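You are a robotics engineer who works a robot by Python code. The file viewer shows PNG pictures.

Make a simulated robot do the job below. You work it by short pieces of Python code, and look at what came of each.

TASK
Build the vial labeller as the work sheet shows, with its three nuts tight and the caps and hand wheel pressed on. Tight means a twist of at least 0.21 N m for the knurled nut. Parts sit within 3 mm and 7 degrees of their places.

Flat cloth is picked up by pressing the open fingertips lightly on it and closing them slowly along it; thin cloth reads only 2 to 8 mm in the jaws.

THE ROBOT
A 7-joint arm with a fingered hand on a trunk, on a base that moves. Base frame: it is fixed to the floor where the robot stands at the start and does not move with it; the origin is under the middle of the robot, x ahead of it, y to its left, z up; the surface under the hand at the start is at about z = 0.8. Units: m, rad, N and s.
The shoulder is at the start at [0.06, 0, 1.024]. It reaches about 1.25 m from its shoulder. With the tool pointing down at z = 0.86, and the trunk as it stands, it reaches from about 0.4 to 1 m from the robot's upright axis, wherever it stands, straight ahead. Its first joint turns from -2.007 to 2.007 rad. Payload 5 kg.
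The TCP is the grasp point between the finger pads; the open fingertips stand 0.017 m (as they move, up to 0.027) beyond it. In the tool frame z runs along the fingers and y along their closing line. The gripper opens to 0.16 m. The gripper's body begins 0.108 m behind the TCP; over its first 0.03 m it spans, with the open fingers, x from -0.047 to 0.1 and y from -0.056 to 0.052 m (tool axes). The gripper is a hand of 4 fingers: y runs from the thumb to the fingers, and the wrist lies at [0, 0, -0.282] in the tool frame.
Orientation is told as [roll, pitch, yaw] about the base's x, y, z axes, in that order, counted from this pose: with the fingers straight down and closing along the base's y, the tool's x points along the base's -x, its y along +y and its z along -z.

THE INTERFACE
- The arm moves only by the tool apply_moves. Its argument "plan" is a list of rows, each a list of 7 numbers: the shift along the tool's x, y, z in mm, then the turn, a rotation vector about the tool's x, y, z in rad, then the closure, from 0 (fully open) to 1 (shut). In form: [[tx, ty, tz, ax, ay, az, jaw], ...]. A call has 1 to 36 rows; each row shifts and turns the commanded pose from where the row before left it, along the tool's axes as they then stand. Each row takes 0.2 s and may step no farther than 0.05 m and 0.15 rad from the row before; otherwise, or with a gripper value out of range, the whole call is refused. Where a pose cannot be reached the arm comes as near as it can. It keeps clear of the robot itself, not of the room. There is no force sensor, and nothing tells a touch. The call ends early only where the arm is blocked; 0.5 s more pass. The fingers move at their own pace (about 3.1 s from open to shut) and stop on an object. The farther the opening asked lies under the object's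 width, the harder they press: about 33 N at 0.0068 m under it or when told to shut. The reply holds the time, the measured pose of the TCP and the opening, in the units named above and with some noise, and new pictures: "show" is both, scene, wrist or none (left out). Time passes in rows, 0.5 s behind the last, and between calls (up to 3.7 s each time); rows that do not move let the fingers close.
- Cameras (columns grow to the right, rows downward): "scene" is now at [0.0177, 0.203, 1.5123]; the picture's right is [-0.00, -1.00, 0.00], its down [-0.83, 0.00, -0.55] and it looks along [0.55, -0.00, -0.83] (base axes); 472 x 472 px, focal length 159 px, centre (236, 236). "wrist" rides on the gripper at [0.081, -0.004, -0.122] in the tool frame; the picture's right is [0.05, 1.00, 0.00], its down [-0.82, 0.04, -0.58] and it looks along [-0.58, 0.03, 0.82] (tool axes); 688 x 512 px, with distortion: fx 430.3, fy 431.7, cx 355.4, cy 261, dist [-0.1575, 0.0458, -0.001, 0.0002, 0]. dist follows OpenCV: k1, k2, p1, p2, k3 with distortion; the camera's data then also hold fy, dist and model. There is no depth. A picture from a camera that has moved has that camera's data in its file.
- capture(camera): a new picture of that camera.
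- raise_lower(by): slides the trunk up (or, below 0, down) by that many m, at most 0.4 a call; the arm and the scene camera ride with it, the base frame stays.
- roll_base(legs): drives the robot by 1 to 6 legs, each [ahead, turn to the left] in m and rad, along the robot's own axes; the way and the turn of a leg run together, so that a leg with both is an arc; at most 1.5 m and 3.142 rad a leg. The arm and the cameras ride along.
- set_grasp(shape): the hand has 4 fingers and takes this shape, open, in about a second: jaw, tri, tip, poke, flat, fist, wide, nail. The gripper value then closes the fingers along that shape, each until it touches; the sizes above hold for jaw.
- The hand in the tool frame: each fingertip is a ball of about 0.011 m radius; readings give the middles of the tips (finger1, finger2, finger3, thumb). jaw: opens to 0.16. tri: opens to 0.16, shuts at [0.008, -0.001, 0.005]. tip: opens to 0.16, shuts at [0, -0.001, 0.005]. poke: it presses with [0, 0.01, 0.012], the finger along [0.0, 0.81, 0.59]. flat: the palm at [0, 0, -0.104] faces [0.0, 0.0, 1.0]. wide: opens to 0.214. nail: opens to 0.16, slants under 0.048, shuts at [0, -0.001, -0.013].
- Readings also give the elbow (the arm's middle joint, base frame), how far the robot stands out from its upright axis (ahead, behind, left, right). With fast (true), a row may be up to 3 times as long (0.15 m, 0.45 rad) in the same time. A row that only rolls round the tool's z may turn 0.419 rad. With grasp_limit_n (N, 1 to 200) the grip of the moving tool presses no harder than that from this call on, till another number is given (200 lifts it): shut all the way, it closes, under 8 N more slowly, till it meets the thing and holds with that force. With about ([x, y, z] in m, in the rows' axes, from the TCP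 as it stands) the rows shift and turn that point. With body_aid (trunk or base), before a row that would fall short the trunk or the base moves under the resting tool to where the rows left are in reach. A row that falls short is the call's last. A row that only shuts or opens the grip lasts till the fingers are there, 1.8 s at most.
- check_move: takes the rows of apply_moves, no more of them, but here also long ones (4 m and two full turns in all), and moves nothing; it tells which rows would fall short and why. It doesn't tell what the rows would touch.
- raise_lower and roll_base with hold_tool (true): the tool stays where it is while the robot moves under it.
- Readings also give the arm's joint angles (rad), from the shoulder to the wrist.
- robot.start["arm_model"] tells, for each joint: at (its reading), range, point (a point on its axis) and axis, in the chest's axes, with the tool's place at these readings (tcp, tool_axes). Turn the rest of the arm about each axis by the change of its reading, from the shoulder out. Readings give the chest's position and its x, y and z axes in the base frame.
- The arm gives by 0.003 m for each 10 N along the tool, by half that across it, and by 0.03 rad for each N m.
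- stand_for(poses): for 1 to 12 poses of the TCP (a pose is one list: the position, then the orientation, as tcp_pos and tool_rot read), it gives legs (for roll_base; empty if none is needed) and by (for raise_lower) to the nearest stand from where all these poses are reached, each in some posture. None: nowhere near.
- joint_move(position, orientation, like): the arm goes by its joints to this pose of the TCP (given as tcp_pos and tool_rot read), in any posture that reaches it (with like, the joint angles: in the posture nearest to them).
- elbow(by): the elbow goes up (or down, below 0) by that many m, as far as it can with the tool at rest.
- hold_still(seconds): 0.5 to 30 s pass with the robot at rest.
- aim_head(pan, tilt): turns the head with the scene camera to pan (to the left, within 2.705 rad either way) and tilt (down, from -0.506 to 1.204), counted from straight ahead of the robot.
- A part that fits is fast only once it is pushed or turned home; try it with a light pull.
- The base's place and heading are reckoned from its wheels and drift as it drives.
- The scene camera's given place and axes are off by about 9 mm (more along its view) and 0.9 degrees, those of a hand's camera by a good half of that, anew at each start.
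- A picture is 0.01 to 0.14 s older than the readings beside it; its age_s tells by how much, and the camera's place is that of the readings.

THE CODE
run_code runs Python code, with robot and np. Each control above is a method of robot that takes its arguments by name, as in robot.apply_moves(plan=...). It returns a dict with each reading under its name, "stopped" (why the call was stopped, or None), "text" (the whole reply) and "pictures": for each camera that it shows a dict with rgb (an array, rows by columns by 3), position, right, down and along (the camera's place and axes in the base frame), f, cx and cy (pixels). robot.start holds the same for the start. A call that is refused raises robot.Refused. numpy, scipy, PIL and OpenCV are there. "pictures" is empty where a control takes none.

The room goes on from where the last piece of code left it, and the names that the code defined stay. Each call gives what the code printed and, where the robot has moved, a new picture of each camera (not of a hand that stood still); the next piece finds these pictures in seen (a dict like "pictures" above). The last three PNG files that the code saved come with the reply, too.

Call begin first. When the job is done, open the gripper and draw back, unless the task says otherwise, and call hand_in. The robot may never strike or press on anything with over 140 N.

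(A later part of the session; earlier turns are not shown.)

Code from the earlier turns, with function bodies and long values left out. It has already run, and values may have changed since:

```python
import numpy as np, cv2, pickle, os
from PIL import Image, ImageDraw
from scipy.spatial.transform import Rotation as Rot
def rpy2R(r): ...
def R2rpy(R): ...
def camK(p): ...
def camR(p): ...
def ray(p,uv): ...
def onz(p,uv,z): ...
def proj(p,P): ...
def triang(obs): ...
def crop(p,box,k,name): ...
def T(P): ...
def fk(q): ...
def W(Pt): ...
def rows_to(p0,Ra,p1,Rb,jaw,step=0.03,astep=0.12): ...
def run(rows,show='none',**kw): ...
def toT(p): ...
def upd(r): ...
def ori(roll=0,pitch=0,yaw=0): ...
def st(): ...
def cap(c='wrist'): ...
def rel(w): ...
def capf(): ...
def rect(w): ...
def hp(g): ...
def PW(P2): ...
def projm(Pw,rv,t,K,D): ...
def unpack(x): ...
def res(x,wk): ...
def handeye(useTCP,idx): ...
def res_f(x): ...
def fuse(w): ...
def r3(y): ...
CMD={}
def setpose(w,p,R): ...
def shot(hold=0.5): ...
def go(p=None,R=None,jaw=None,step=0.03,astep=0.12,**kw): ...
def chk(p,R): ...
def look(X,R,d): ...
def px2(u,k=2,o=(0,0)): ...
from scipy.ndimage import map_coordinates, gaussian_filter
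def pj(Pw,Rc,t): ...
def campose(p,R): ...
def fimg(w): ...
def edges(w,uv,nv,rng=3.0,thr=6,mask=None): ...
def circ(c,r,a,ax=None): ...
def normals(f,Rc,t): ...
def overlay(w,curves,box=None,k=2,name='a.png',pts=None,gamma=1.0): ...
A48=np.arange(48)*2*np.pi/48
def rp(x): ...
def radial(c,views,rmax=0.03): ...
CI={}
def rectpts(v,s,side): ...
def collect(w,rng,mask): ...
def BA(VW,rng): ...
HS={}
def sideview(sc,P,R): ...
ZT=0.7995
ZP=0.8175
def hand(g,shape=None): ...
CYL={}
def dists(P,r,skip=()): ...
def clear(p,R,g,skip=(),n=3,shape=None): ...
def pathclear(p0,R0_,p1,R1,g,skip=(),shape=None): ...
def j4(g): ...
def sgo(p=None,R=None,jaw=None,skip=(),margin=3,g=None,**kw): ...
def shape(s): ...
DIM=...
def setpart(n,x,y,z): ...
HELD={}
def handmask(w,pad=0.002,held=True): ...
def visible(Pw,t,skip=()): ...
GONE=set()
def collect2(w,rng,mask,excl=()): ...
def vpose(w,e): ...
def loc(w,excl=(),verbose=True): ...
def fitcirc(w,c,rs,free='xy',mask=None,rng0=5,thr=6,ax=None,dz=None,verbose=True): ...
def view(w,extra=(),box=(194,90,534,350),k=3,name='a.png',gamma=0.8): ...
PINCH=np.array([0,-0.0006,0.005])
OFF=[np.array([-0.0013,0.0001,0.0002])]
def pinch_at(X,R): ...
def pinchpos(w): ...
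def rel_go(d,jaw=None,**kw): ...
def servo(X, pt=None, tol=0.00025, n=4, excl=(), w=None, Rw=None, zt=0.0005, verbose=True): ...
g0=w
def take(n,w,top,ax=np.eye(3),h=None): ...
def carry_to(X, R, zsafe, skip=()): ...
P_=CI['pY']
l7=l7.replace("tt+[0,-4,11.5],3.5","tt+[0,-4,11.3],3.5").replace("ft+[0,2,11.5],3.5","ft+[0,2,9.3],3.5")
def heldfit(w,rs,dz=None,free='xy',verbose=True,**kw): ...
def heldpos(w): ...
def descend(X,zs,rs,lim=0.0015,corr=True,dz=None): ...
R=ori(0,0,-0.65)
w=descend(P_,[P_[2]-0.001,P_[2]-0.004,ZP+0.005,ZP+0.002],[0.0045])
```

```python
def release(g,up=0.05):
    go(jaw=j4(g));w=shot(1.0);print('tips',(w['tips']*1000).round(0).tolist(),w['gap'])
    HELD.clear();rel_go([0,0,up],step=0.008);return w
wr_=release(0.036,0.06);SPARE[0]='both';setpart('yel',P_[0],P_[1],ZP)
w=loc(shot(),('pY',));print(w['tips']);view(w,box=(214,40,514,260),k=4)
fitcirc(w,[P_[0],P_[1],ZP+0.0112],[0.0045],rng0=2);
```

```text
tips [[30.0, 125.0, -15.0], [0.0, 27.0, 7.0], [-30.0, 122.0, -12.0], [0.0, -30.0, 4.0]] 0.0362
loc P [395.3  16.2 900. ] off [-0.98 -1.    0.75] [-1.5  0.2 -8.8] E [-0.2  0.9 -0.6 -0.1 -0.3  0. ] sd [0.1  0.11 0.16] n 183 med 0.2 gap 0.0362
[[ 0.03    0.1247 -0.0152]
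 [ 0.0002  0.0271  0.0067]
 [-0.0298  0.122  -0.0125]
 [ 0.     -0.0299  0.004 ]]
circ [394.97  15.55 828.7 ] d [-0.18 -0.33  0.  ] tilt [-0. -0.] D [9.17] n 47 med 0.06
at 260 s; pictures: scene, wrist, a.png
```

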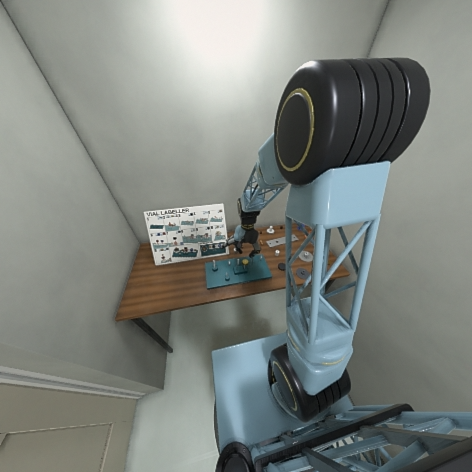

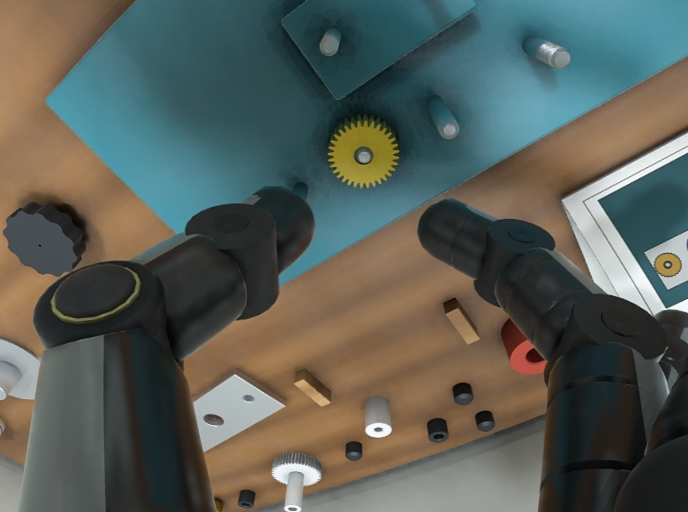

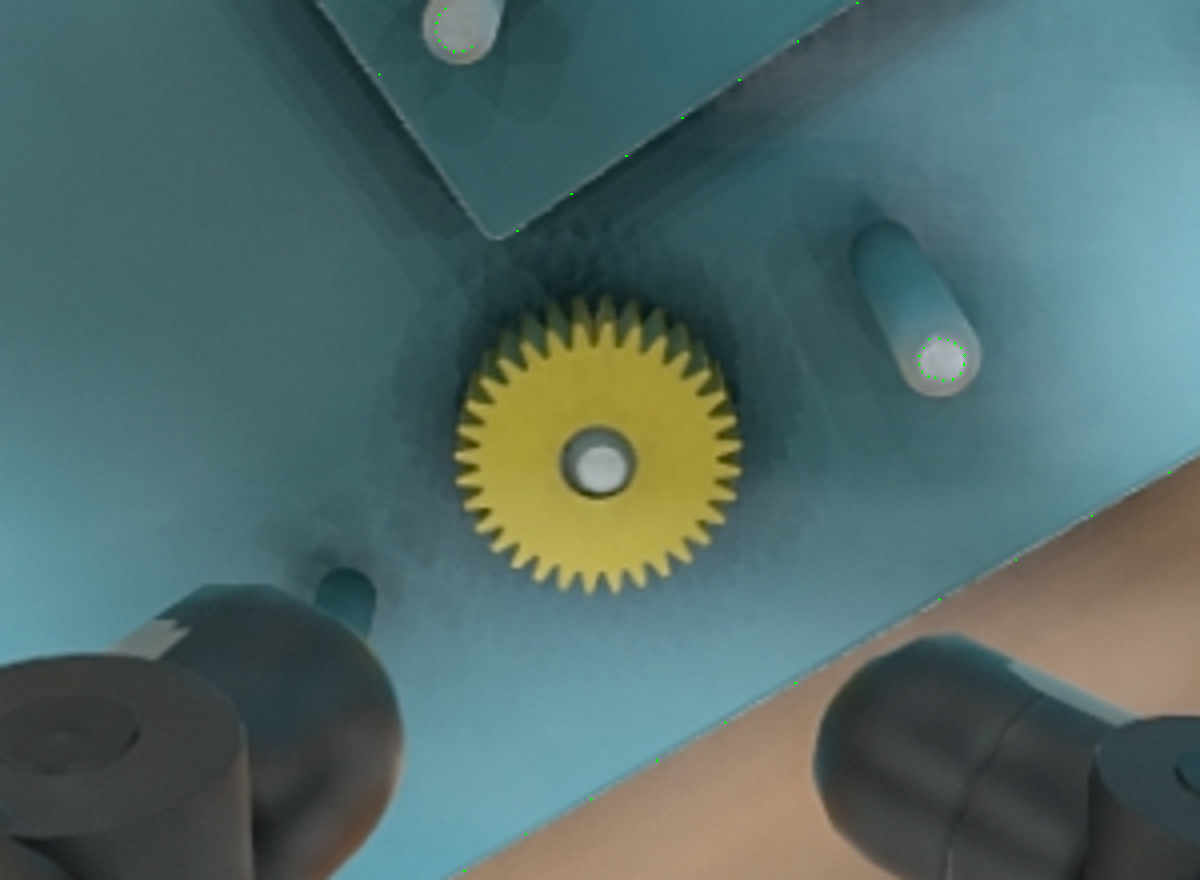

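```python
lib10=r'''
def phase(w,c,r,nt,mask=None,ax=None,verbose=True):
    Rc,t=campose(w['P'],w['Rt']);a=np.arange(nt*16)*2*np.pi/(nt*16);F=fimg(w)
    mask=handmask(w,0.001,False) if mask is None else mask
    def smp(rr):
        uv=pj(circ(c,rr,a,ax),Rc,t);return np.stack([map_coordinates(F[...,k],[uv[:,1],uv[:,0]],order=1,mode='nearest') for k in range(3)],-1),mask[np.clip(uv[:,1].astype(int),0,511),np.clip(uv[:,0].astype(int),0,687)]>0
    v,m=smp(r);v0,m0=smp(r-0.0025);d=-np.linalg.norm(v-v0,axis=1)
    z=(d*np.exp(1j*nt*a)).reshape(nt,16).sum(1)*(m&m0).reshape(nt,16).all(1)
    far=np.cos(a.reshape(nt,16).mean(1)-np.arctan2(c[1]-t[1],c[0]-t[0]))
    u=z/(np.abs(z)+20)
    if verbose: print('phase(frac of pitch) far/near/all',[round(np.angle(u[k].sum())/2/np.pi,3) for k in (far>0.3,far<-0.3,far>-2)],'coh',round(abs(u.sum())/np.abs(u).sum(),2),'n',(z!=0).sum())
    return np.angle(u.sum())/nt
def tilted(yaw,pitch=0,roll=0): return Rot.from_euler('z',yaw).as_matrix()@ori(roll,pitch,0)
def scan(X,g,skip,pitch=0,roll=0,yaws=np.arange(-3.1,1.21,0.1),top=6,pt=None):
    o=[]
    for yw in yaws:
        R=tilted(yw,pitch,roll);o.append((clear(np.array(X)-R@(PINCH if pt is None else pt),R,g,skip,1)[0],round(float(yw),2)))
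    return [(y,)+c for c,y in sorted(o,reverse=True)[:top]]
'''
open('lib10.py','w').write(lib10);exec(lib10)
cY=np.array([0.39497,0.01555,0.8287]);phY=phase(w,cY,0.016,32);GONE.add('pY')
Wg=CI['wht'];Og=CI['org']
for pt_ in (0,-0.15,-0.3):
    print(pt_,'wht',scan([Wg[0],Wg[1],ZT+0.038],0.03,('wht',),pt_,top=3))
    print(pt_,' pW',scan([*CI['pW'][:2],ZP+0.038],0.028,('pW',),pt_))
    print(pt_,'org',scan([Og[0],Og[1],ZT+0.054],0.03,('org',),pt_,top=3))
    print(pt_,' pO',scan([*CI['pO'][:2],ZP+0.054],0.028,('pO',),pt_))
```

```text
phase(frac of pitch) far/near/all [np.float64(-0.364), np.float64(-0.358), np.float64(-0.362)] coh 1.0 n 32
0 wht [(0.4, 8.7, 'wallB', 'wrist'), (0.3, 8.6, 'wallB', 'wrist'), (0.2, 8.6, 'wallB', 'wrist')]
0  pW [(-1.5, 24.2, 'plate', 'tnail'), (-1.6, 24.2, 'plate', 'tnail'), (-1.7, 24.2, 'plate', 'tnail'), (-1.8, 24.2, 'plate', 'tnail'), (-1.9, 23.8, 'yel', 'thumb'), (-2.0, 22.3, 'yel', 'thumb')]
0 org [(-0.8, 23.7, 'wallR', 'palm'), (-0.6, 23.3, 'wallR', 'palm'), (-0.7, 23.3, 'wallR', 'palm')]
0  pO [(-0.6, 20.7, 'gR', 'thumb'), (-0.5, 19.8, 'sL', 'finger'), (-2.5, 19.1, 'gM', 'thumb'), (-2.6, 18.1, 'pW', 'spareD'), (-0.7, 17.9, 'gR', 'thumb'), (-2.4, 16.3, 'gM', 'thumb')]
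-0.15 wht [(0.3, 15.9, 'wr2', 'spareM'), (0.4, 15.4, 'st1', 'spareD'), (0.7, 13.7, 'bridge', 'spareD')]
-0.15  pW [(-1.5, 24.3, 'plate', 'tnail'), (-1.6, 24.3, 'plate', 'tnail'), (-1.7, 24.3, 'plate', 'tnail'), (-1.8, 24.3, 'plate', 'tnail'), (-1.9, 23.7, 'yel', 'thumb'), (-2.0, 22.2, 'yel', 'thumb')]
-0.15 org [(-0.7, 29.7, 'bridge', 'spareD'), (-0.6, 28.4, 'wallR', 'thumb2'), (-0.8, 27.9, 'blue', 'spareD')]
-0.15  pO [(-2.6, 20.5, 'sL', 'thumb'), (-2.5, 20.5, 'gM', 'thumb'), (-0.5, 19.5, 'sL', 'finger'), (-0.6, 18.7, 'gR', 'thumb'), (-2.4, 17.8, 'gM', 'thumb'), (-2.7, 16.1, 'pW', 'spareD')]
-0.3 wht [(0.6, 14.3, 'bridge', 'spareD'), (0.3, 13.8, 'wr2', 'spareM'), (0.5, 13.5, 'st1', 'spareM')]
-0.3  pW [(-1.6, 24.7, 'plate', 'tnail'), (-1.7, 24.7, 'plate', 'tnail'), (-1.8, 24.7, 'plate', 'tnail'), (-1.5, 23.0, 'wr1', 'spareD'), (-1.9, 22.1, 'gR', 'thumb2'), (-1.0, 19.9, 'yel', 'finger')]
-0.3 org [(-0.9, 27.7, 'blue', 'spareD'), (-0.8, 26.5, 'bridge', 'spareD'), (-0.7, 25.9, 'bridge', 'spareD')]
-0.3  pO [(-2.5, 20.5, 'block', 'tnail'), (-2.6, 20.4, 'sL', 'thumb'), (-2.4, 19.0, 'gM', 'thumb'), (-2.7, 18.8, 'sL', 'thumb'), (-2.8, 17.0, 'pW', 'spareD'), (-2.9, 16.3, 'sL', 'thumb')]
at 260 s; pictures: none, as the robot has not moved
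```

```python
lib11=r'''
def approach(n,hz,R,gopen,zsafe=0.93,top=None,rs=None,dz=None,skip=(),margin=2,tol=0.0004):
    v=CI[n] if top is None else np.r_[top,rs];top=v[:3].copy();rs=v[3:]
    X=np.array([top[0],top[1],hz]);p=pinch_at(X,R)
    if CMD['p'][2]<zsafe: sgo([CMD['p'][0],CMD['p'][1],zsafe],margin=-1)
    sgo([p[0],p[1],max(zsafe,p[2]+0.03)],R,jaw=j4(gopen),g=gopen+0.004,astep=0.1)
    zt=top[2]+0.020
    sgo(pinch_at([X[0],X[1],zt],R),R,skip=(n,)+tuple(skip),margin=margin,step=0.02)
    w=loc(shot(),(n,));c,_=fitcirc(w,top,rs,dz=dz);X[:2]=c[:2]
    sgo(CMD['p']+X-pinchpos(w)+[0,0,0.001],skip=(n,'table')+tuple(skip),margin=margin,step=0.006)
    w=servo(X,tol=tol,n=3,excl=(n,),zt=0.0006)
    c,_=fitcirc(w,c,rs,dz=dz);print('pinch - part',((pinchpos(w)-[c[0],c[1],hz])*1000).round(2))
    return w,c
def grip(n,c,width,force,rs=None,dz=None,lift=0.015,under=0.010,hold=1.5):
    rs=CI[n][3:] if rs is None else rs
    go(jaw=j4(width-under),grasp_limit_n=force);w=loc(shot(hold),(n,));print('tips',(w['tips']*1000).round(1).tolist())
    c,_=fitcirc(w,c,rs,dz=dz);take(n,w,c);HELD['w0']=w;i0=view(w,name=None,box=(234,110,494,330))
    rel_go([0,0,lift],step=0.005);w=loc(shot());heldfit(w,rs,dz);i1=view(w,name=None,box=(234,110,494,330))
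    Image.fromarray(np.hstack([np.array(i0),np.array(i1)])).save('a.png');return w
'''
open('lib11.py','w').write(lib11);exec(lib11)
R=tilted(0.3,-0.15,0.05);print(chk(pinch_at([Wg[0],Wg[1],0.86],R),R))
w,c=approach('wht',ZT+0.038,R,0.030);view(w);print(w['q'])
```

```text
every row is in reach
loc P [ 635.3 -230.1  871.1] off [-1.75 -1.97  0.88] [ 1.1  0.2 -6.7] E [ 0.4  0.2 -0.  -0.1 -0.1  0.3] sd [0.15 0.15 0.17] n 48 med 0.24 gap 0.0292
circ [ 636.66 -228.19  845.44] d [ 0.12 -0.09 -0.  ] tilt [-0.  0.] D [ 9.06 15.94] n 94 med 0.1
 servo err [-0.23 -0.78 -1.56] ang 0 sd [0.29 0.19 0.35]
 servo err [-0.24  0.31 -0.11] ang 0 sd [0.15 0.13 0.19]
circ [ 636.65 -228.09  845.44] d [-0.01  0.1  -0.  ] tilt [0. 0.] D [ 9.02 16.03] n 96 med 0.16
pinch - part [ 0.25 -0.4   0.11]
[ 0.367  0.726  0.03   1.501  0.15   0.827 -2.304]
at 268 s; pictures: scene, wrist, a.png
```

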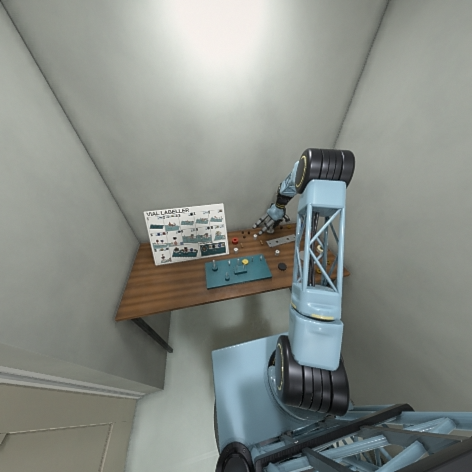

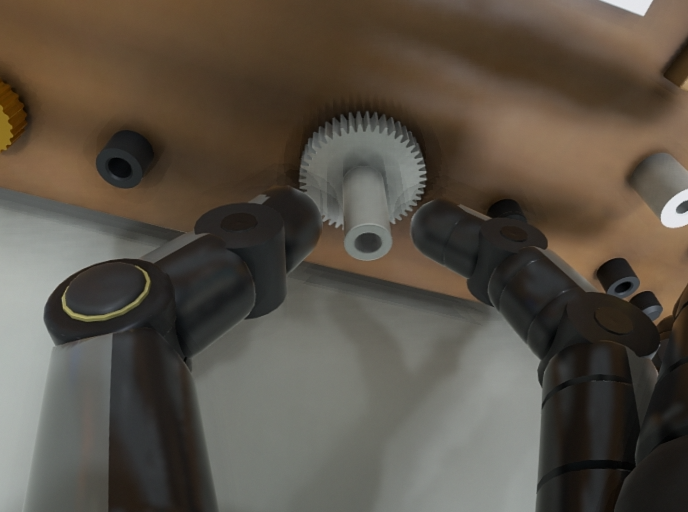

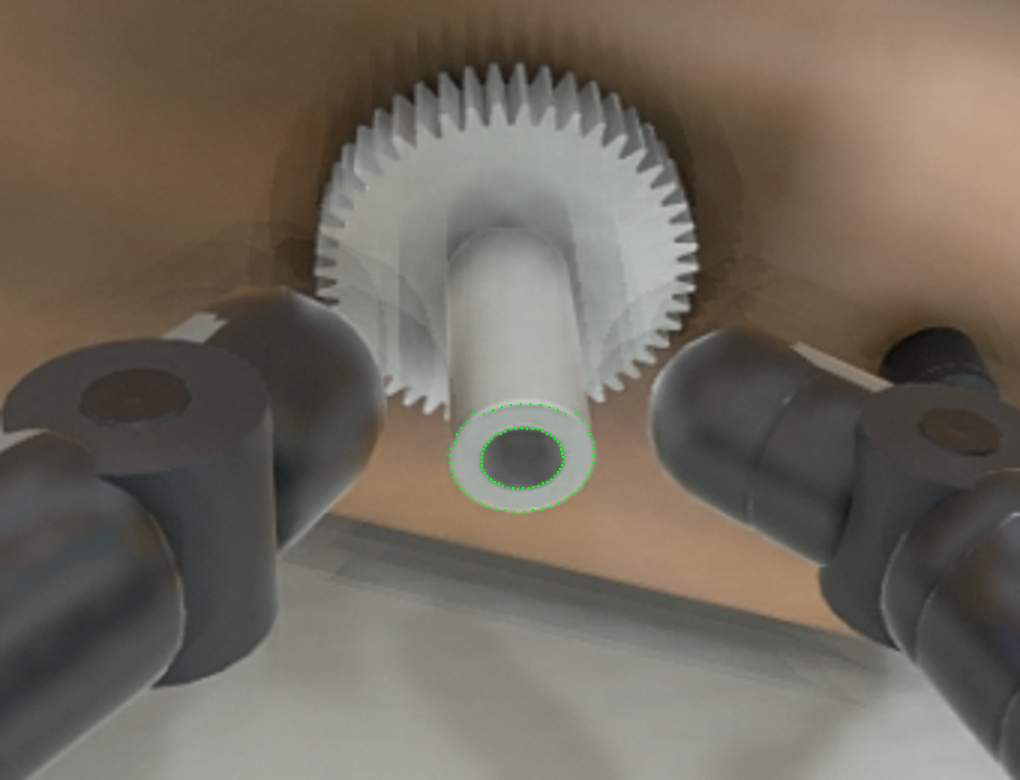

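```python
wb=w;w=grip('wht',c,0.016,10)
def flow(wa,wb_,box,n=40):
    ga=cv2.cvtColor(wa['rgb'],cv2.COLOR_RGB2GRAY);gb=cv2.cvtColor(wb_['rgb'],cv2.COLOR_RGB2GRAY);m=np.zeros_like(ga);m[box[1]:box[3],box[0]:box[2]]=255
    p=cv2.goodFeaturesToTrack(ga,n,0.05,4,mask=m);q,ok,_=cv2.calcOpticalFlowPyrLK(hp(ga),hp(gb),p,None,winSize=(13,13),maxLevel=0);d=(q-p)[ok[:,0]>0,0];return np.median(d,0).round(2),d.std(0).round(2)
print(flow(wb,HELD['w0'],(320,110,410,140)),flow(HELD['w0'],w,(320,110,410,140)))
```

```text
loc P [ 636.1 -228.4  842.5] off [-1.28 -1.49  1.49] [ 0.1  0.  -7.2] E [ 0.1 -0.5  0.  -0.1 -0.  -0. ] sd [0.14 0.13 0.19] n 20 med 0.07 gap 0.0114
tips [[30.2, 106.4, 0.0], [0.4, 14.9, 6.2], [-30.7, 94.6, 3.8], [-0.4, -18.6, 3.8]]
circ [ 637.18 -227.45  845.44] d [0.53 0.64 0.  ] tilt [-0. -0.] D [ 9.02 16.17] n 67 med 0.13
held bottom in tool [ 5.13 -1.57 42.77]
loc P [ 635.2 -228.5  857.2] off [-2.12 -1.6   1.18] [-0.3 -0.3 -7.3] E [-0.1 -0.5 -0.2 -0.2  0.  -0.1] sd [0.18 0.16 0.19] n 29 med 0.17 gap 0.0114
circ [ 636.35 -227.57  860.13] d [ 0.01 -0.02  0.  ] tilt [ 0. -0.] D [ 9.02 16.15] n 67 med 0.1
(array([-1.68,  0.6 ], dtype=float32), array([0.27, 0.5 ], dtype=float32)) (array([ 0.13, -0.69], dtype=float32), array([0.26, 1.9 ], dtype=float32))
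at 272 s; pictures: scene, wrist, a.png
```

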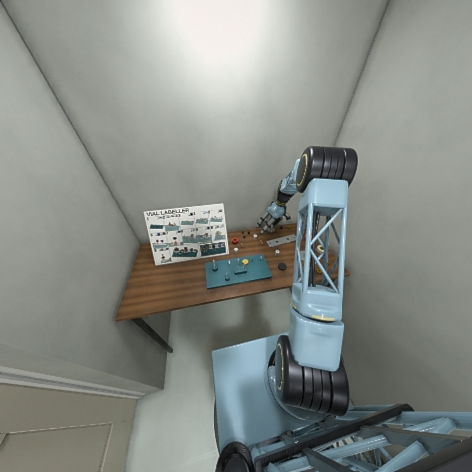

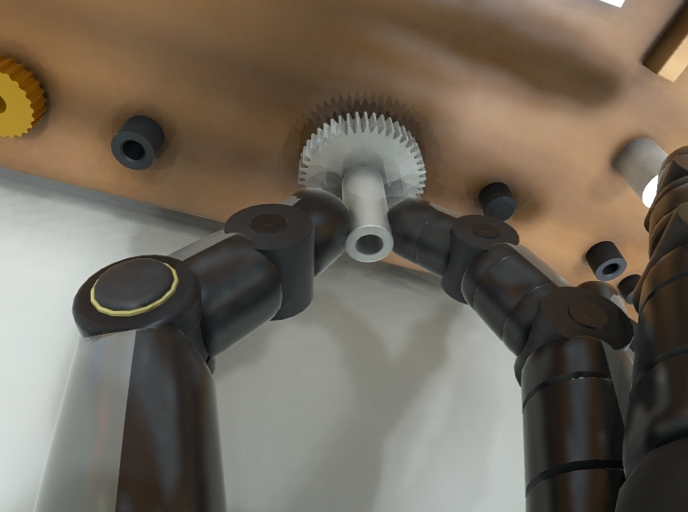

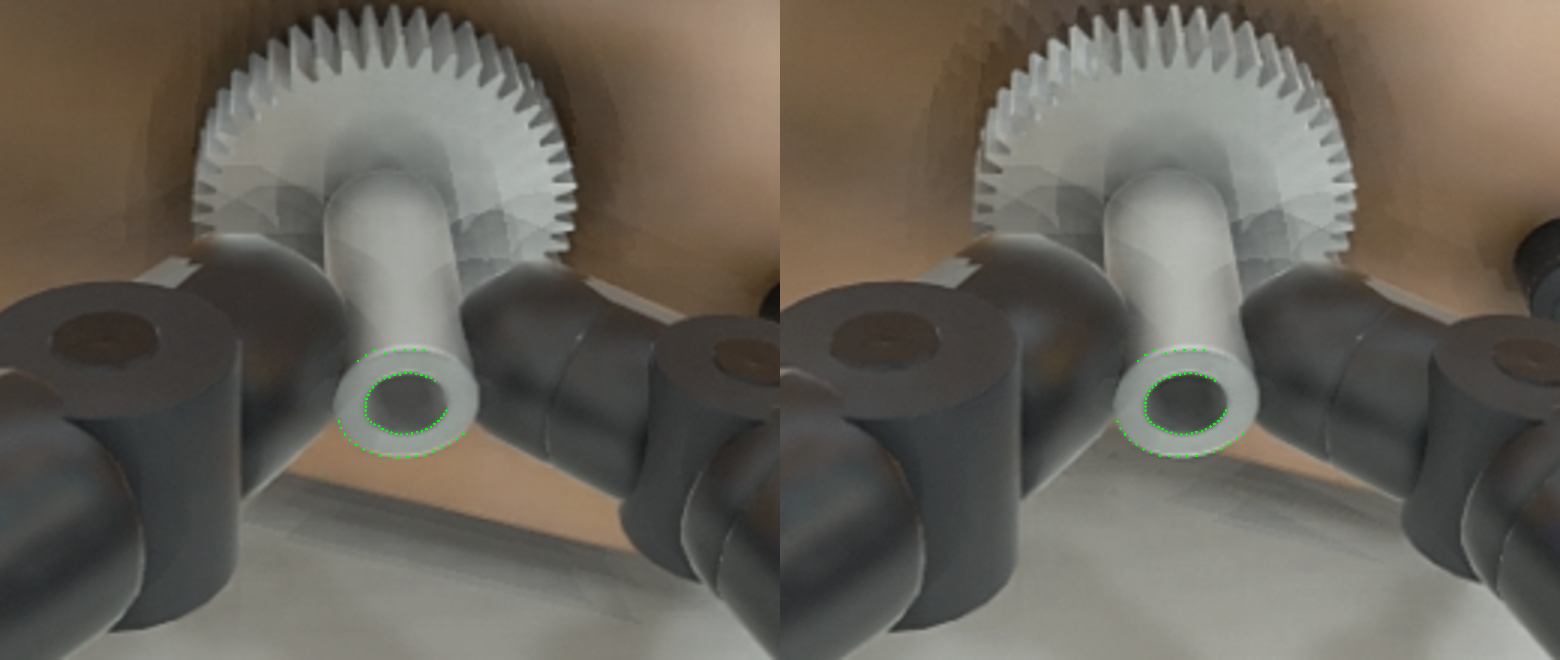

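```python
lib12=r'''
def gearfit(w,c,r,nt,mask=None,ax=None,hub=None,verbose=True):
    Rc,t=campose(w['P'],w['Rt']);a=np.arange(nt*16)*2*np.pi/(nt*16);F=fimg(w);c=np.array(c,float);c0=c.copy()
    mask=handmask(w,0.001,False) if mask is None else mask
    if hub is not None:
        mask=mask.copy();cv2.fillConvexPoly(mask,cv2.convexHull(np.concatenate([pj(circ(h,0.009,A48),Rc,t) for h in (c,hub)]).astype(np.int32)),0)
    for it in range(4):
        def smp(rr):
            uv=pj(circ(c,rr,a,ax),Rc,t);return np.stack([map_coordinates(F[...,k],[uv[:,1],uv[:,0]],order=1,mode='nearest') for k in range(3)],-1),mask[np.clip(uv[:,1].astype(int),0,511),np.clip(uv[:,0].astype(int),0,687)]>0
        v,m=smp(r-0.0002);v0,m0=smp(r-0.0025);d=-np.linalg.norm(v-v0,axis=1)
        z=(d*np.exp(1j*nt*a)).reshape(nt,16).sum(1)*(m&m0).reshape(nt,16).all(1);am=a.reshape(nt,16).mean(1)
        u=z/(np.abs(z)+20);ph=np.angle(u.sum());e=np.angle(z*np.exp(-1j*ph))/nt*r;wt=np.abs(u)/(1+(e/0.0004)**2)
        A=np.c_[np.ones(nt),-np.sin(am),np.cos(am)]
        x=np.linalg.lstsq(np.r_[A*wt[:,None],np.eye(3)*0.05],np.r_[e*wt,0,0,0],rcond=None)[0];c[:2]+=x[1:]
    ph=(ph/nt+x[0]/r);w['fitq']=pj(circ(c,r,ph+np.arange(nt)*2*np.pi/nt,ax),Rc,t)
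    if verbose: print('gear c',(c*1000).round(2),'d',((c-c0)*1000).round(2),'phase frac',round(ph*nt/2/np.pi,3),'n',(z!=0).sum(),'rms',round(1000*np.sqrt((wt*(e-A@x)**2).sum()/wt.sum()),2))
    return c,ph
def heldgear(w,upd_=True):
    top,_=heldfit(w,[0.0045,0.008],verbose=False);ax=w['Rt']@HELD['R'];c,ph=gearfit(w,heldpos(w)+ax[:,2]*0.0112,0.024,48,hub=top)
    d=top-c;d/=np.linalg.norm(d);rv=np.cross([0,0,1],d);print('tilt mrad',(rv[:2]*1000).round(1))
    if upd_:
        HELD['R']=w['Rt'].T@Rot.from_rotvec(rv).as_matrix();HELD['t']=w['Rt'].T@(top-d*HELD['h']-w['P'])
    return rv,ph
def mesh_err(ph,c,phY,cY):
    a=np.arctan2(cY[1]-c[1],cY[0]-c[0]);fa=(ph-a)*48/(2*np.pi);fb=(phY-(a+np.pi))*32/(2*np.pi)
    return ((fa+fb)%1-0.5)*2*np.pi/48   # turn the big gear by minus this
'''
open('lib12.py','w').write(lib12);exec(lib12)
gearfit(wb,[c[0],c[1],ZT+0.0112],0.024,48,hub=c)
heldgear(w,False)
P_=CI['pW'];R=tilted(-1.5,-0.15,0.05);SPARE[0]='both'
carry_to([P_[0],P_[1],P_[2]+0.02],R,0.90)
w=loc(shot());cY,phY=gearfit(w,cY,0.016,32);rv,ph=heldgear(w);print(mesh_err(ph,P_,phY,cY),w['tips']);view(w,box=(0,0,688,512),k=2);
```

```text
gear c [ 636.37 -228.22  810.7 ] d [-0.28 -0.13  0.  ] phase frac 0.13 n 31 rms 0.07
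gear c [ 635.93 -228.04  825.33] d [-0.42 -0.47  0.  ] phase frac 0.344 n 26 rms 0.15
tilt mrad [-13.6  12.5]
loc P [394.5 -24.  920.6] off [-1.04 -1.23  0.32] [ 3.3  0.1 -2.7] E [-0.1  0.4 -0.2 -0.2 -0.   0.6] sd [0.17 0.21 0.23] n 117 med 0.29 gap 0.0113
gear c [394.96  15.39 828.7 ] d [-0.01 -0.16  0.  ] phase frac -0.36 n 32 rms 0.09
gear c [394.94 -24.81 888.74] d [-0.25  0.41  0.  ] phase frac -0.436 n 25 rms 0.11
tilt mrad [17.9  7.4]
-0.037751043946546894 [[ 0.0302  0.1064  0.    ]
 [ 0.0004  0.0149  0.0062]
 [-0.0307  0.0946  0.0038]
 [-0.0004 -0.0186  0.0038]]
at 280 s; pictures: scene, wrist, a.png
```

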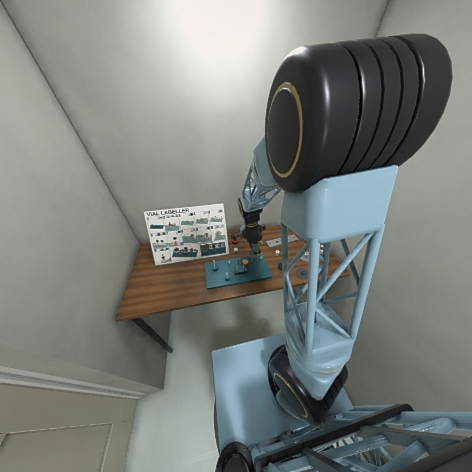

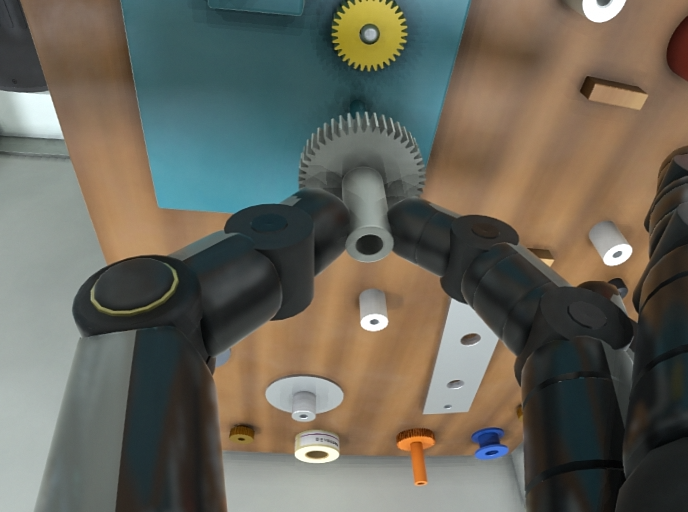

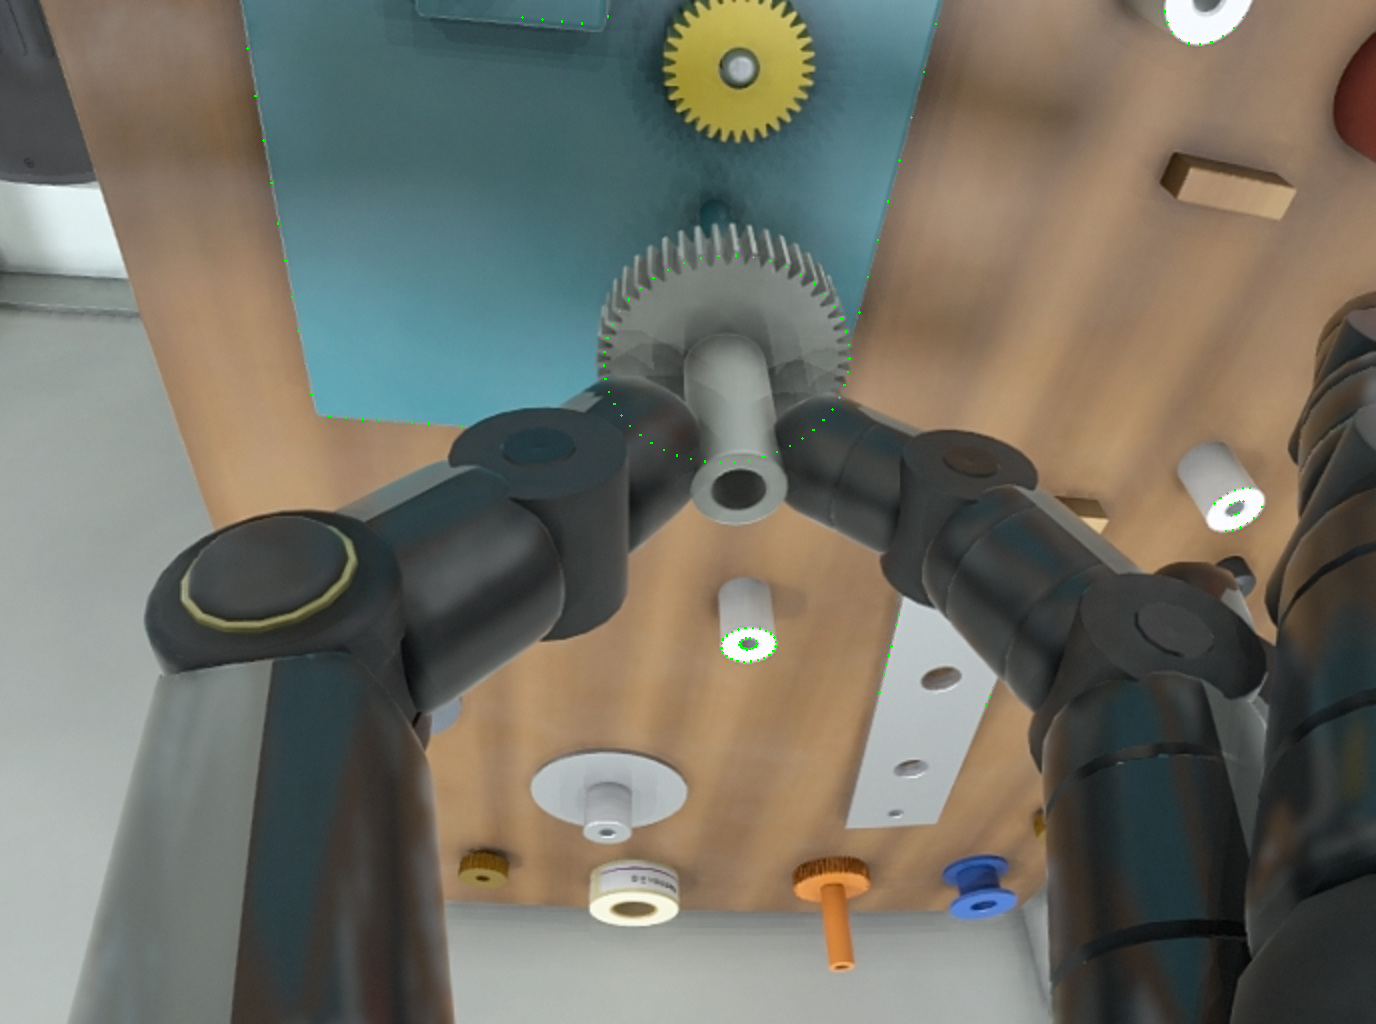

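```python
def reorient(dR,w):
    # turn about the held part's bottom
    R=dR@CMD['R'];go(CMD['p']+(w['Rt']-dR@w['Rt'])@HELD['t'],R)
Rw=Rot.from_euler('z',-mesh_err(ph,P_,phY,cY)).as_matrix()@Rot.from_rotvec(-rv).as_matrix()@w['Rt']
reorient(Rw@w['Rt'].T,w);rel_go([0,0,-0.016],step=0.005)
w=servo([P_[0],P_[1],P_[2]+0.002],HELD['t'],tol=0.0004,n=3,zt=0.001,Rw=Rw)
rv,ph=heldgear(w);print('mesh',mesh_err(ph,P_,phY,cY))
w=descend(P_,[P_[2]-0.001,P_[2]-0.004,P_[2]-0.010,P_[2]-0.018,ZP+0.0135],[0.0045,0.008])
rv,ph=heldgear(w);print('mesh',mesh_err(ph,P_,phY,cY));view(w,box=(234,30,494,290),k=4);
```

```text
servo err [-0.37 -0.13 -2.9 ] ang 4.1 sd [0.16 0.16 0.19]
 servo err [ 0.11 -0.44 -0.01] ang 4.4 sd [0.17 0.15 0.19]
 servo err [-0.11  0.05  0.49] ang 9.5 sd [0.17 0.16 0.19]
 servo err [-0.23  0.62  0.08] ang 7.5 sd [0.15 0.16 0.15]
gear c [394.98 -24.56 870.55] d [-0.25  0.08  0.  ] phase frac -0.237 n 25 rms 0.11
tilt mrad [ 4.6 10.5]
mesh -0.0117446867943943
 z 856.4 bottom [ -0.21  -0.3  856.81] lag 0.39 slip [ 0.  0. -0.] gap 0.0113
 z 853.4 bottom [ -0.19  -0.08 852.85] lag -0.19 slip [ 0.02 -0.01 -0.  ] gap 0.0113
 z 847.4 bottom [  0.14   0.03 847.81] lag 0.2 slip [ 0.   -0.01 -0.  ] gap 0.0113
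 z 839.4 bottom [  0.15   0.36 838.77] lag -0.46 slip [ 0.07  0.01 -0.01] gap 0.0113
 z 831.0 bottom [  0.57   0.45 830.87] lag -0.58 slip [ 0.25 -0.02 -0.04] gap 0.0113
gear c [395.53 -24.11 842.07] d [-0.08 -0.51  0.  ] phase frac -0.236 n 25 rms 0.1
tilt mrad [-16.8  11.2]
mesh -0.011626104591490218
at 293 s; pictures: scene, wrist, a.png
```

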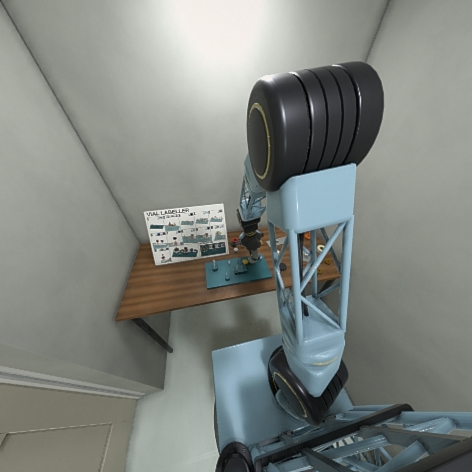

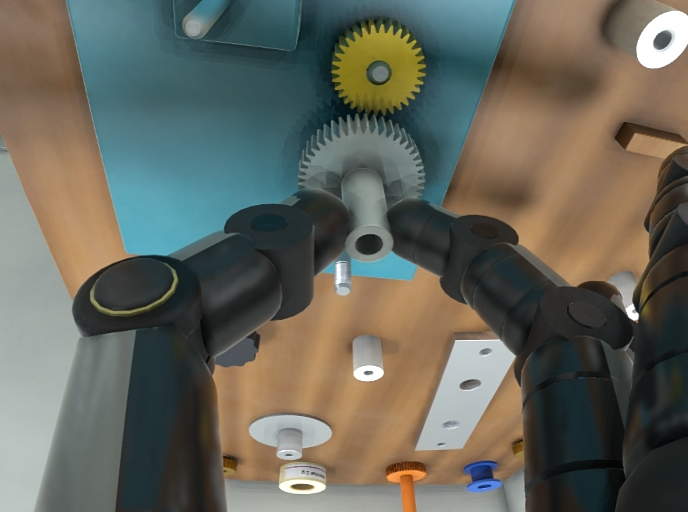

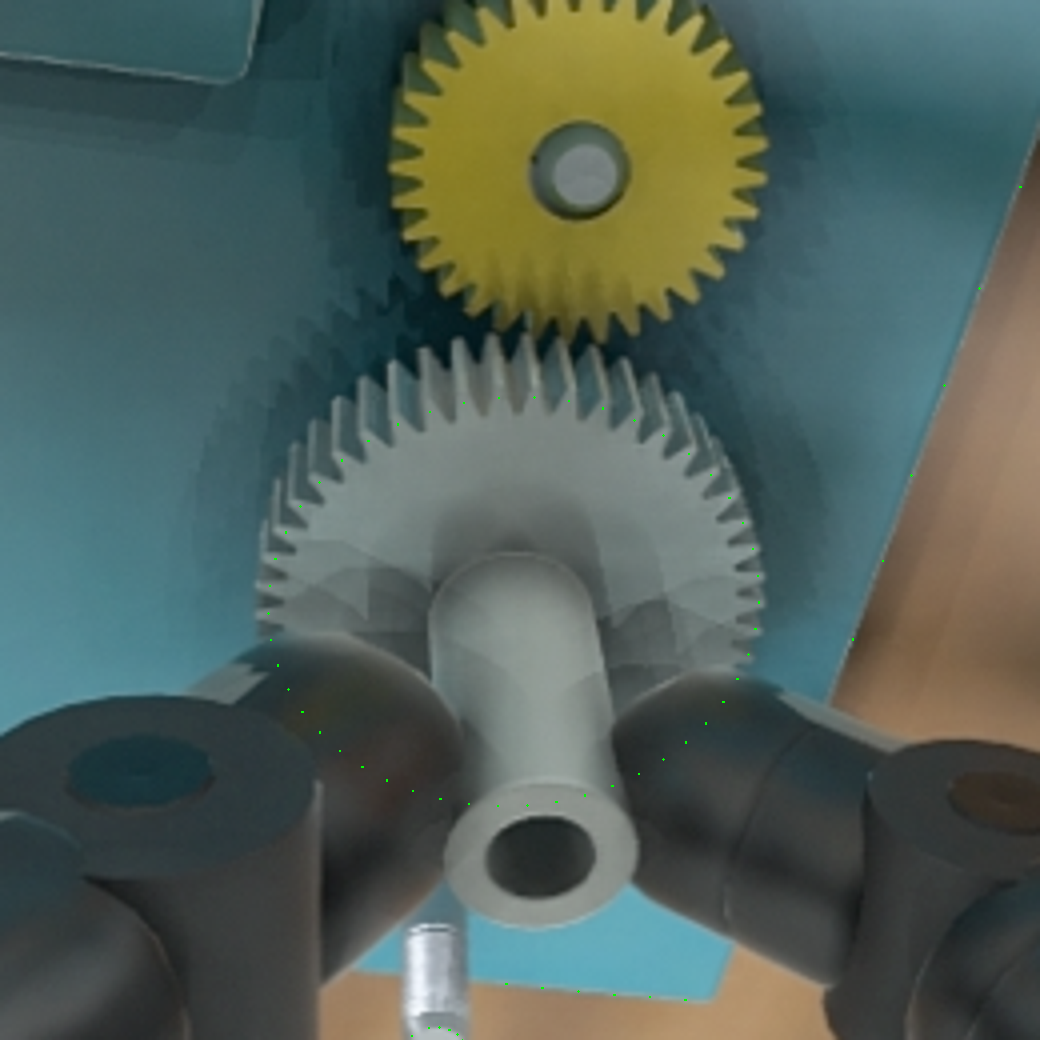

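```python
reorient(Rot.from_euler('z',0.012).as_matrix(),w);rel_go([-0.0006,-0.0003,0])
w=loc(shot());rv,ph=heldgear(w);print('mesh',mesh_err(ph,P_,phY,cY))
w=descend(P_,[ZP+0.0095,ZP+0.006,ZP+0.001],[0.0045,0.008]);view(w,box=(234,30,494,290),k=4);
```

```text
loc P [394.6 -23.  874.4] off [-0.06 -0.22  0.5 ] [  0.7   0.8 -10. ] E [ 0.1  0.9 -0.3 -0.4 -0.6  0.5] sd [0.08 0.09 0.13] n 222 med 0.22 gap 0.0113
gear c [394.82 -24.25 842.54] d [0.1  0.41 0.  ] phase frac -0.264 n 25 rms 0.06
tilt mrad [1.4 8. ]
mesh -0.015339286780136048
 z 827.0 bottom [  0.04   0.02 826.87] lag -0.13 slip [ 0.04  0.08 -0.  ] gap 0.0113
 z 823.5 bottom [  0.23  -0.   824.09] lag 0.47 slip [ 0.04  0.1  -0.  ] gap 0.0113
 z 818.5 bottom [  0.19  -0.03 818.5 ] lag 0.47 slip [-0.08  0.05  0.01] gap 0.0113
at 299 s; pictures: scene, wrist, a.png
```

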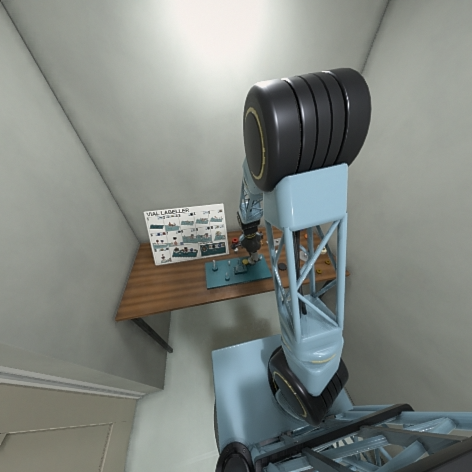

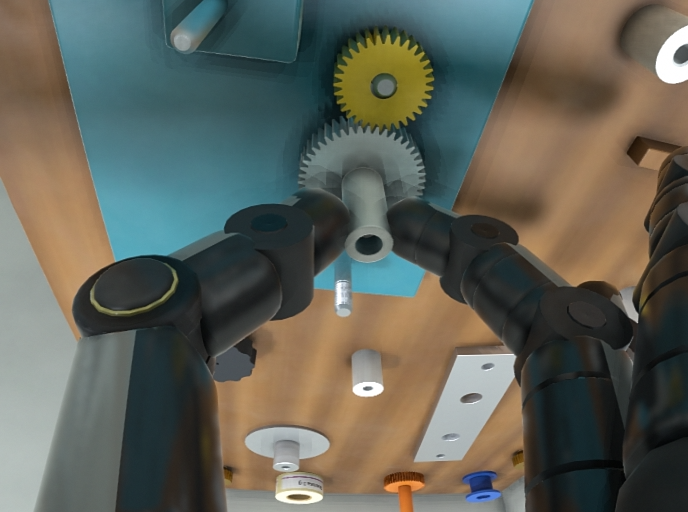

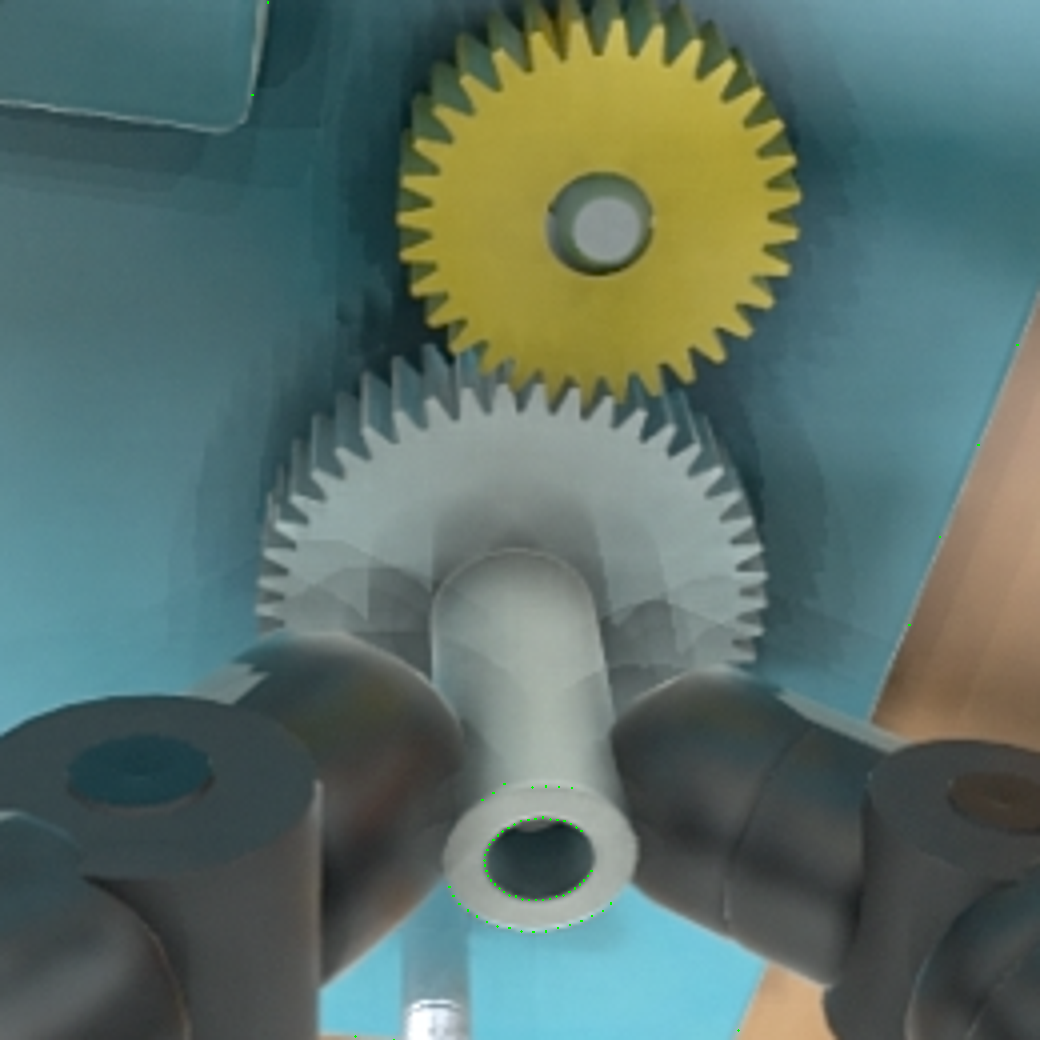

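```python
release(0.030,0.05);setpart('wht',P_[0],P_[1],ZP);GONE.add('pW')
w=loc(shot());c,_=fitcirc(w,[P_[0],P_[1],ZP+0.046],[0.0045,0.008],rng0=3);cY,phY=gearfit(w,cY,0.016,32);view(w,box=(234,0,494,260),k=3,name='b.png')
R=tilted(-0.7,-0.15,0.05);print(chk(pinch_at([Og[0],Og[1],0.86],R),R))
w,c=approach('org',ZT+0.053,R,0.030,zsafe=0.94);view(w);print(w['q'])
```

```text
tips [[30.0, 122.0, -12.0], [0.0, 25.0, 6.0], [-30.0, 124.0, -15.0], [-0.0, -28.0, 4.0]] 0.0298
loc P [394.8 -23.3 911.3] off [ 0.26 -0.59  0.5 ] [ 0.1  1.4 -9.5] E [ 0.1  0.1 -0.7  0.2 -0.1  0.4] sd [0.14 0.14 0.17] n 192 med 0.23 gap 0.0298
circ [395.08 -23.69 863.5 ] d [0.15 0.31 0.  ] tilt [-0. -0.] D [ 9.09 16.02] n 84 med 0.09
gear c [394.96  15.58 828.7 ] d [0.   0.18 0.  ] phase frac -0.363 n 32 rms 0.05
every row is in reach
loc P [ 527.1 -459.   885.5] off [-2.42 -1.81 -0.74] [ 3.7 -2.8 -7.4] E [-0.4 -0.1 -0.5 -0.2  0.4  0.1] sd [0.25 0.12 0.33] n 71 med 0.12 gap 0.0298
circ [ 528.35 -458.29  861.49] d [-0.22 -0.47 -0.  ] tilt [0. 0.] D [ 9.09 16.  ] n 96 med 0.14
 servo err [-1.06 -0.01 -0.39] ang 0 sd [0.2  0.09 0.25]
 servo err [ 0.35 -0.12 -0.58] ang 0 sd [0.2  0.09 0.24]
circ [ 528.5  -458.19  861.49] d [0.14 0.1  0.  ] tilt [-0. -0.] D [ 9.04 16.2 ] n 96 med 0.14
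pinch - part [-0.49  0.01  0.58]
[ 0.476  0.702 -0.243  1.538  0.286  0.784 -1.702]
at 312 s; pictures: scene, wrist, b.png, a.png
```

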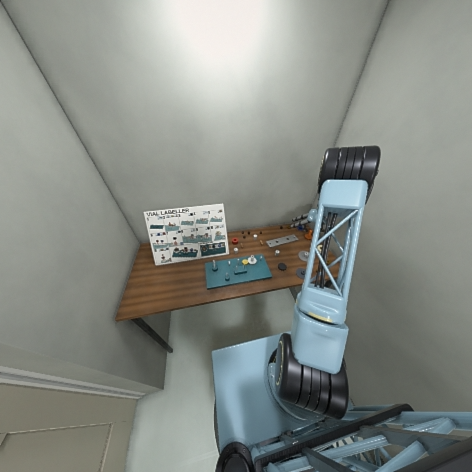

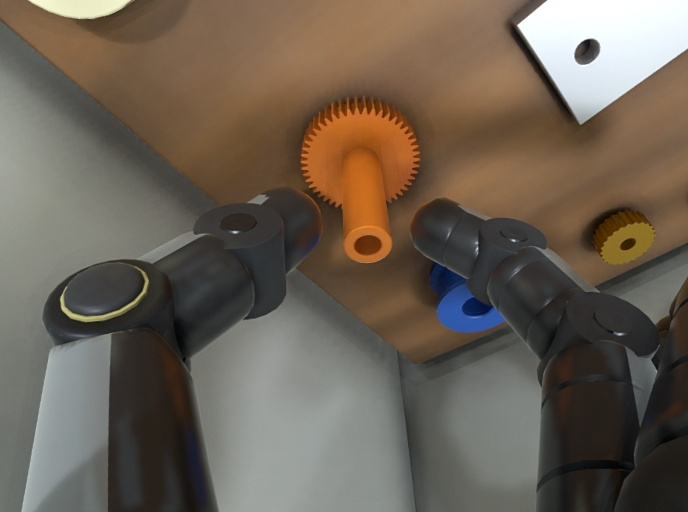

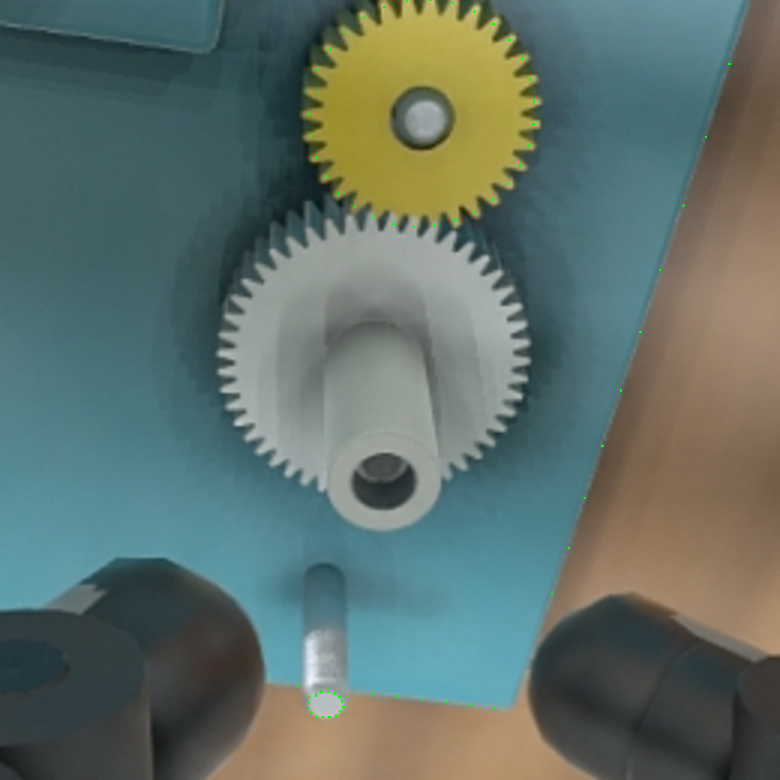

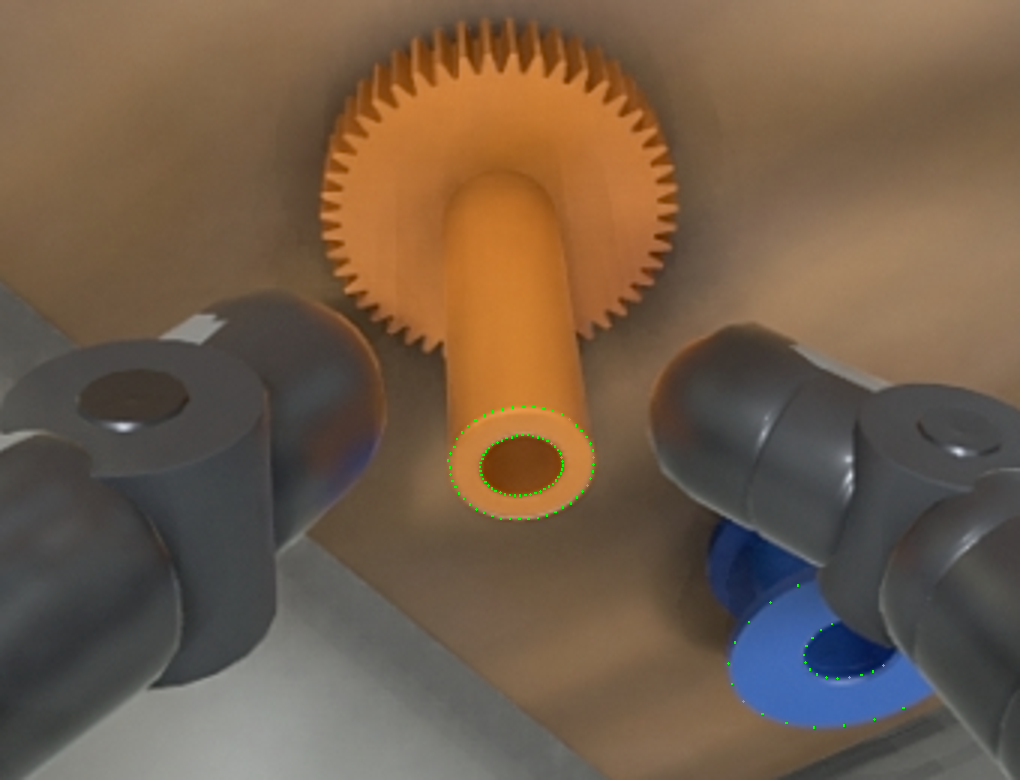

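```python
rel_go([0.0006,0.0004,0])
w=grip('org',c,0.016,10)
P_=CI['pO'];R=tilted(-0.6,-0.15,0.05)
carry_to([P_[0],P_[1],P_[2]+0.02],R,0.905)
w=loc(shot());cY,phY=gearfit(w,cY,0.016,32);rv,ph=heldgear(w);print(mesh_err(ph,P_,phY,cY),w['tips']);view(w,box=(0,0,688,512),k=2,name='b.png');
```

```text
loc P [ 528.1 -456.5  857.3] off [-1.84 -1.17 -1.53] [ 3.3 -3.3 -7.3] E [-0.4  0.1 -0.7 -0.1  0.3  0.2] sd [0.21 0.1  0.27] n 80 med 0.2 gap 0.0133
tips [[29.8, 100.8, 2.0], [-0.2, 15.0, 4.9], [-30.6, 103.3, 2.2], [-0.5, -17.6, 3.1]]
circ [ 528.65 -457.66  861.49] d [0.15 0.52 0.  ] tilt [-0.  0.] D [ 8.98 16.15] n 77 med 0.18
held bottom in tool [ 7.53 -3.66 57.19]
loc P [ 527.9 -456.7  872.1] off [-2.1  -1.35 -1.69] [ 4.2 -2.8 -7.3] E [-0.1 -0.7 -0.4 -0.3  0.2 -0. ] sd [0.24 0.11 0.31] n 71 med 0.19 gap 0.0133
circ [ 528.39 -457.85  876.34] d [ 0.   -0.01  0.  ] tilt [-0.  0.] D [ 8.99 16.14] n 77 med 0.17
loc P [395.2  56.2 933.9] off [-1.   -0.72 -1.02] [ 0.2 -0.4 -7.4] E [-0.6 -0.2  0.  -0.9  0.4  0.3] sd [0.11 0.11 0.19] n 137 med 0.24 gap 0.0139
gear c [394.94  15.58 828.7 ] d [-0.02  0.    0.  ] phase frac -0.365 n 32 rms 0.17
gear c [395.83  55.25 887.33] d [0.1  0.26 0.  ] phase frac 0.032 n 34 rms 0.04
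tilt mrad [10.8  2. ]
0.039838901736034646 [[ 0.0297  0.0936  0.0044]
 [-0.0005  0.0142  0.0052]
 [-0.0299  0.104   0.0018]
 [ 0.     -0.0194  0.0039]]
at 326 s; pictures: scene, wrist, a.png, b.png
```

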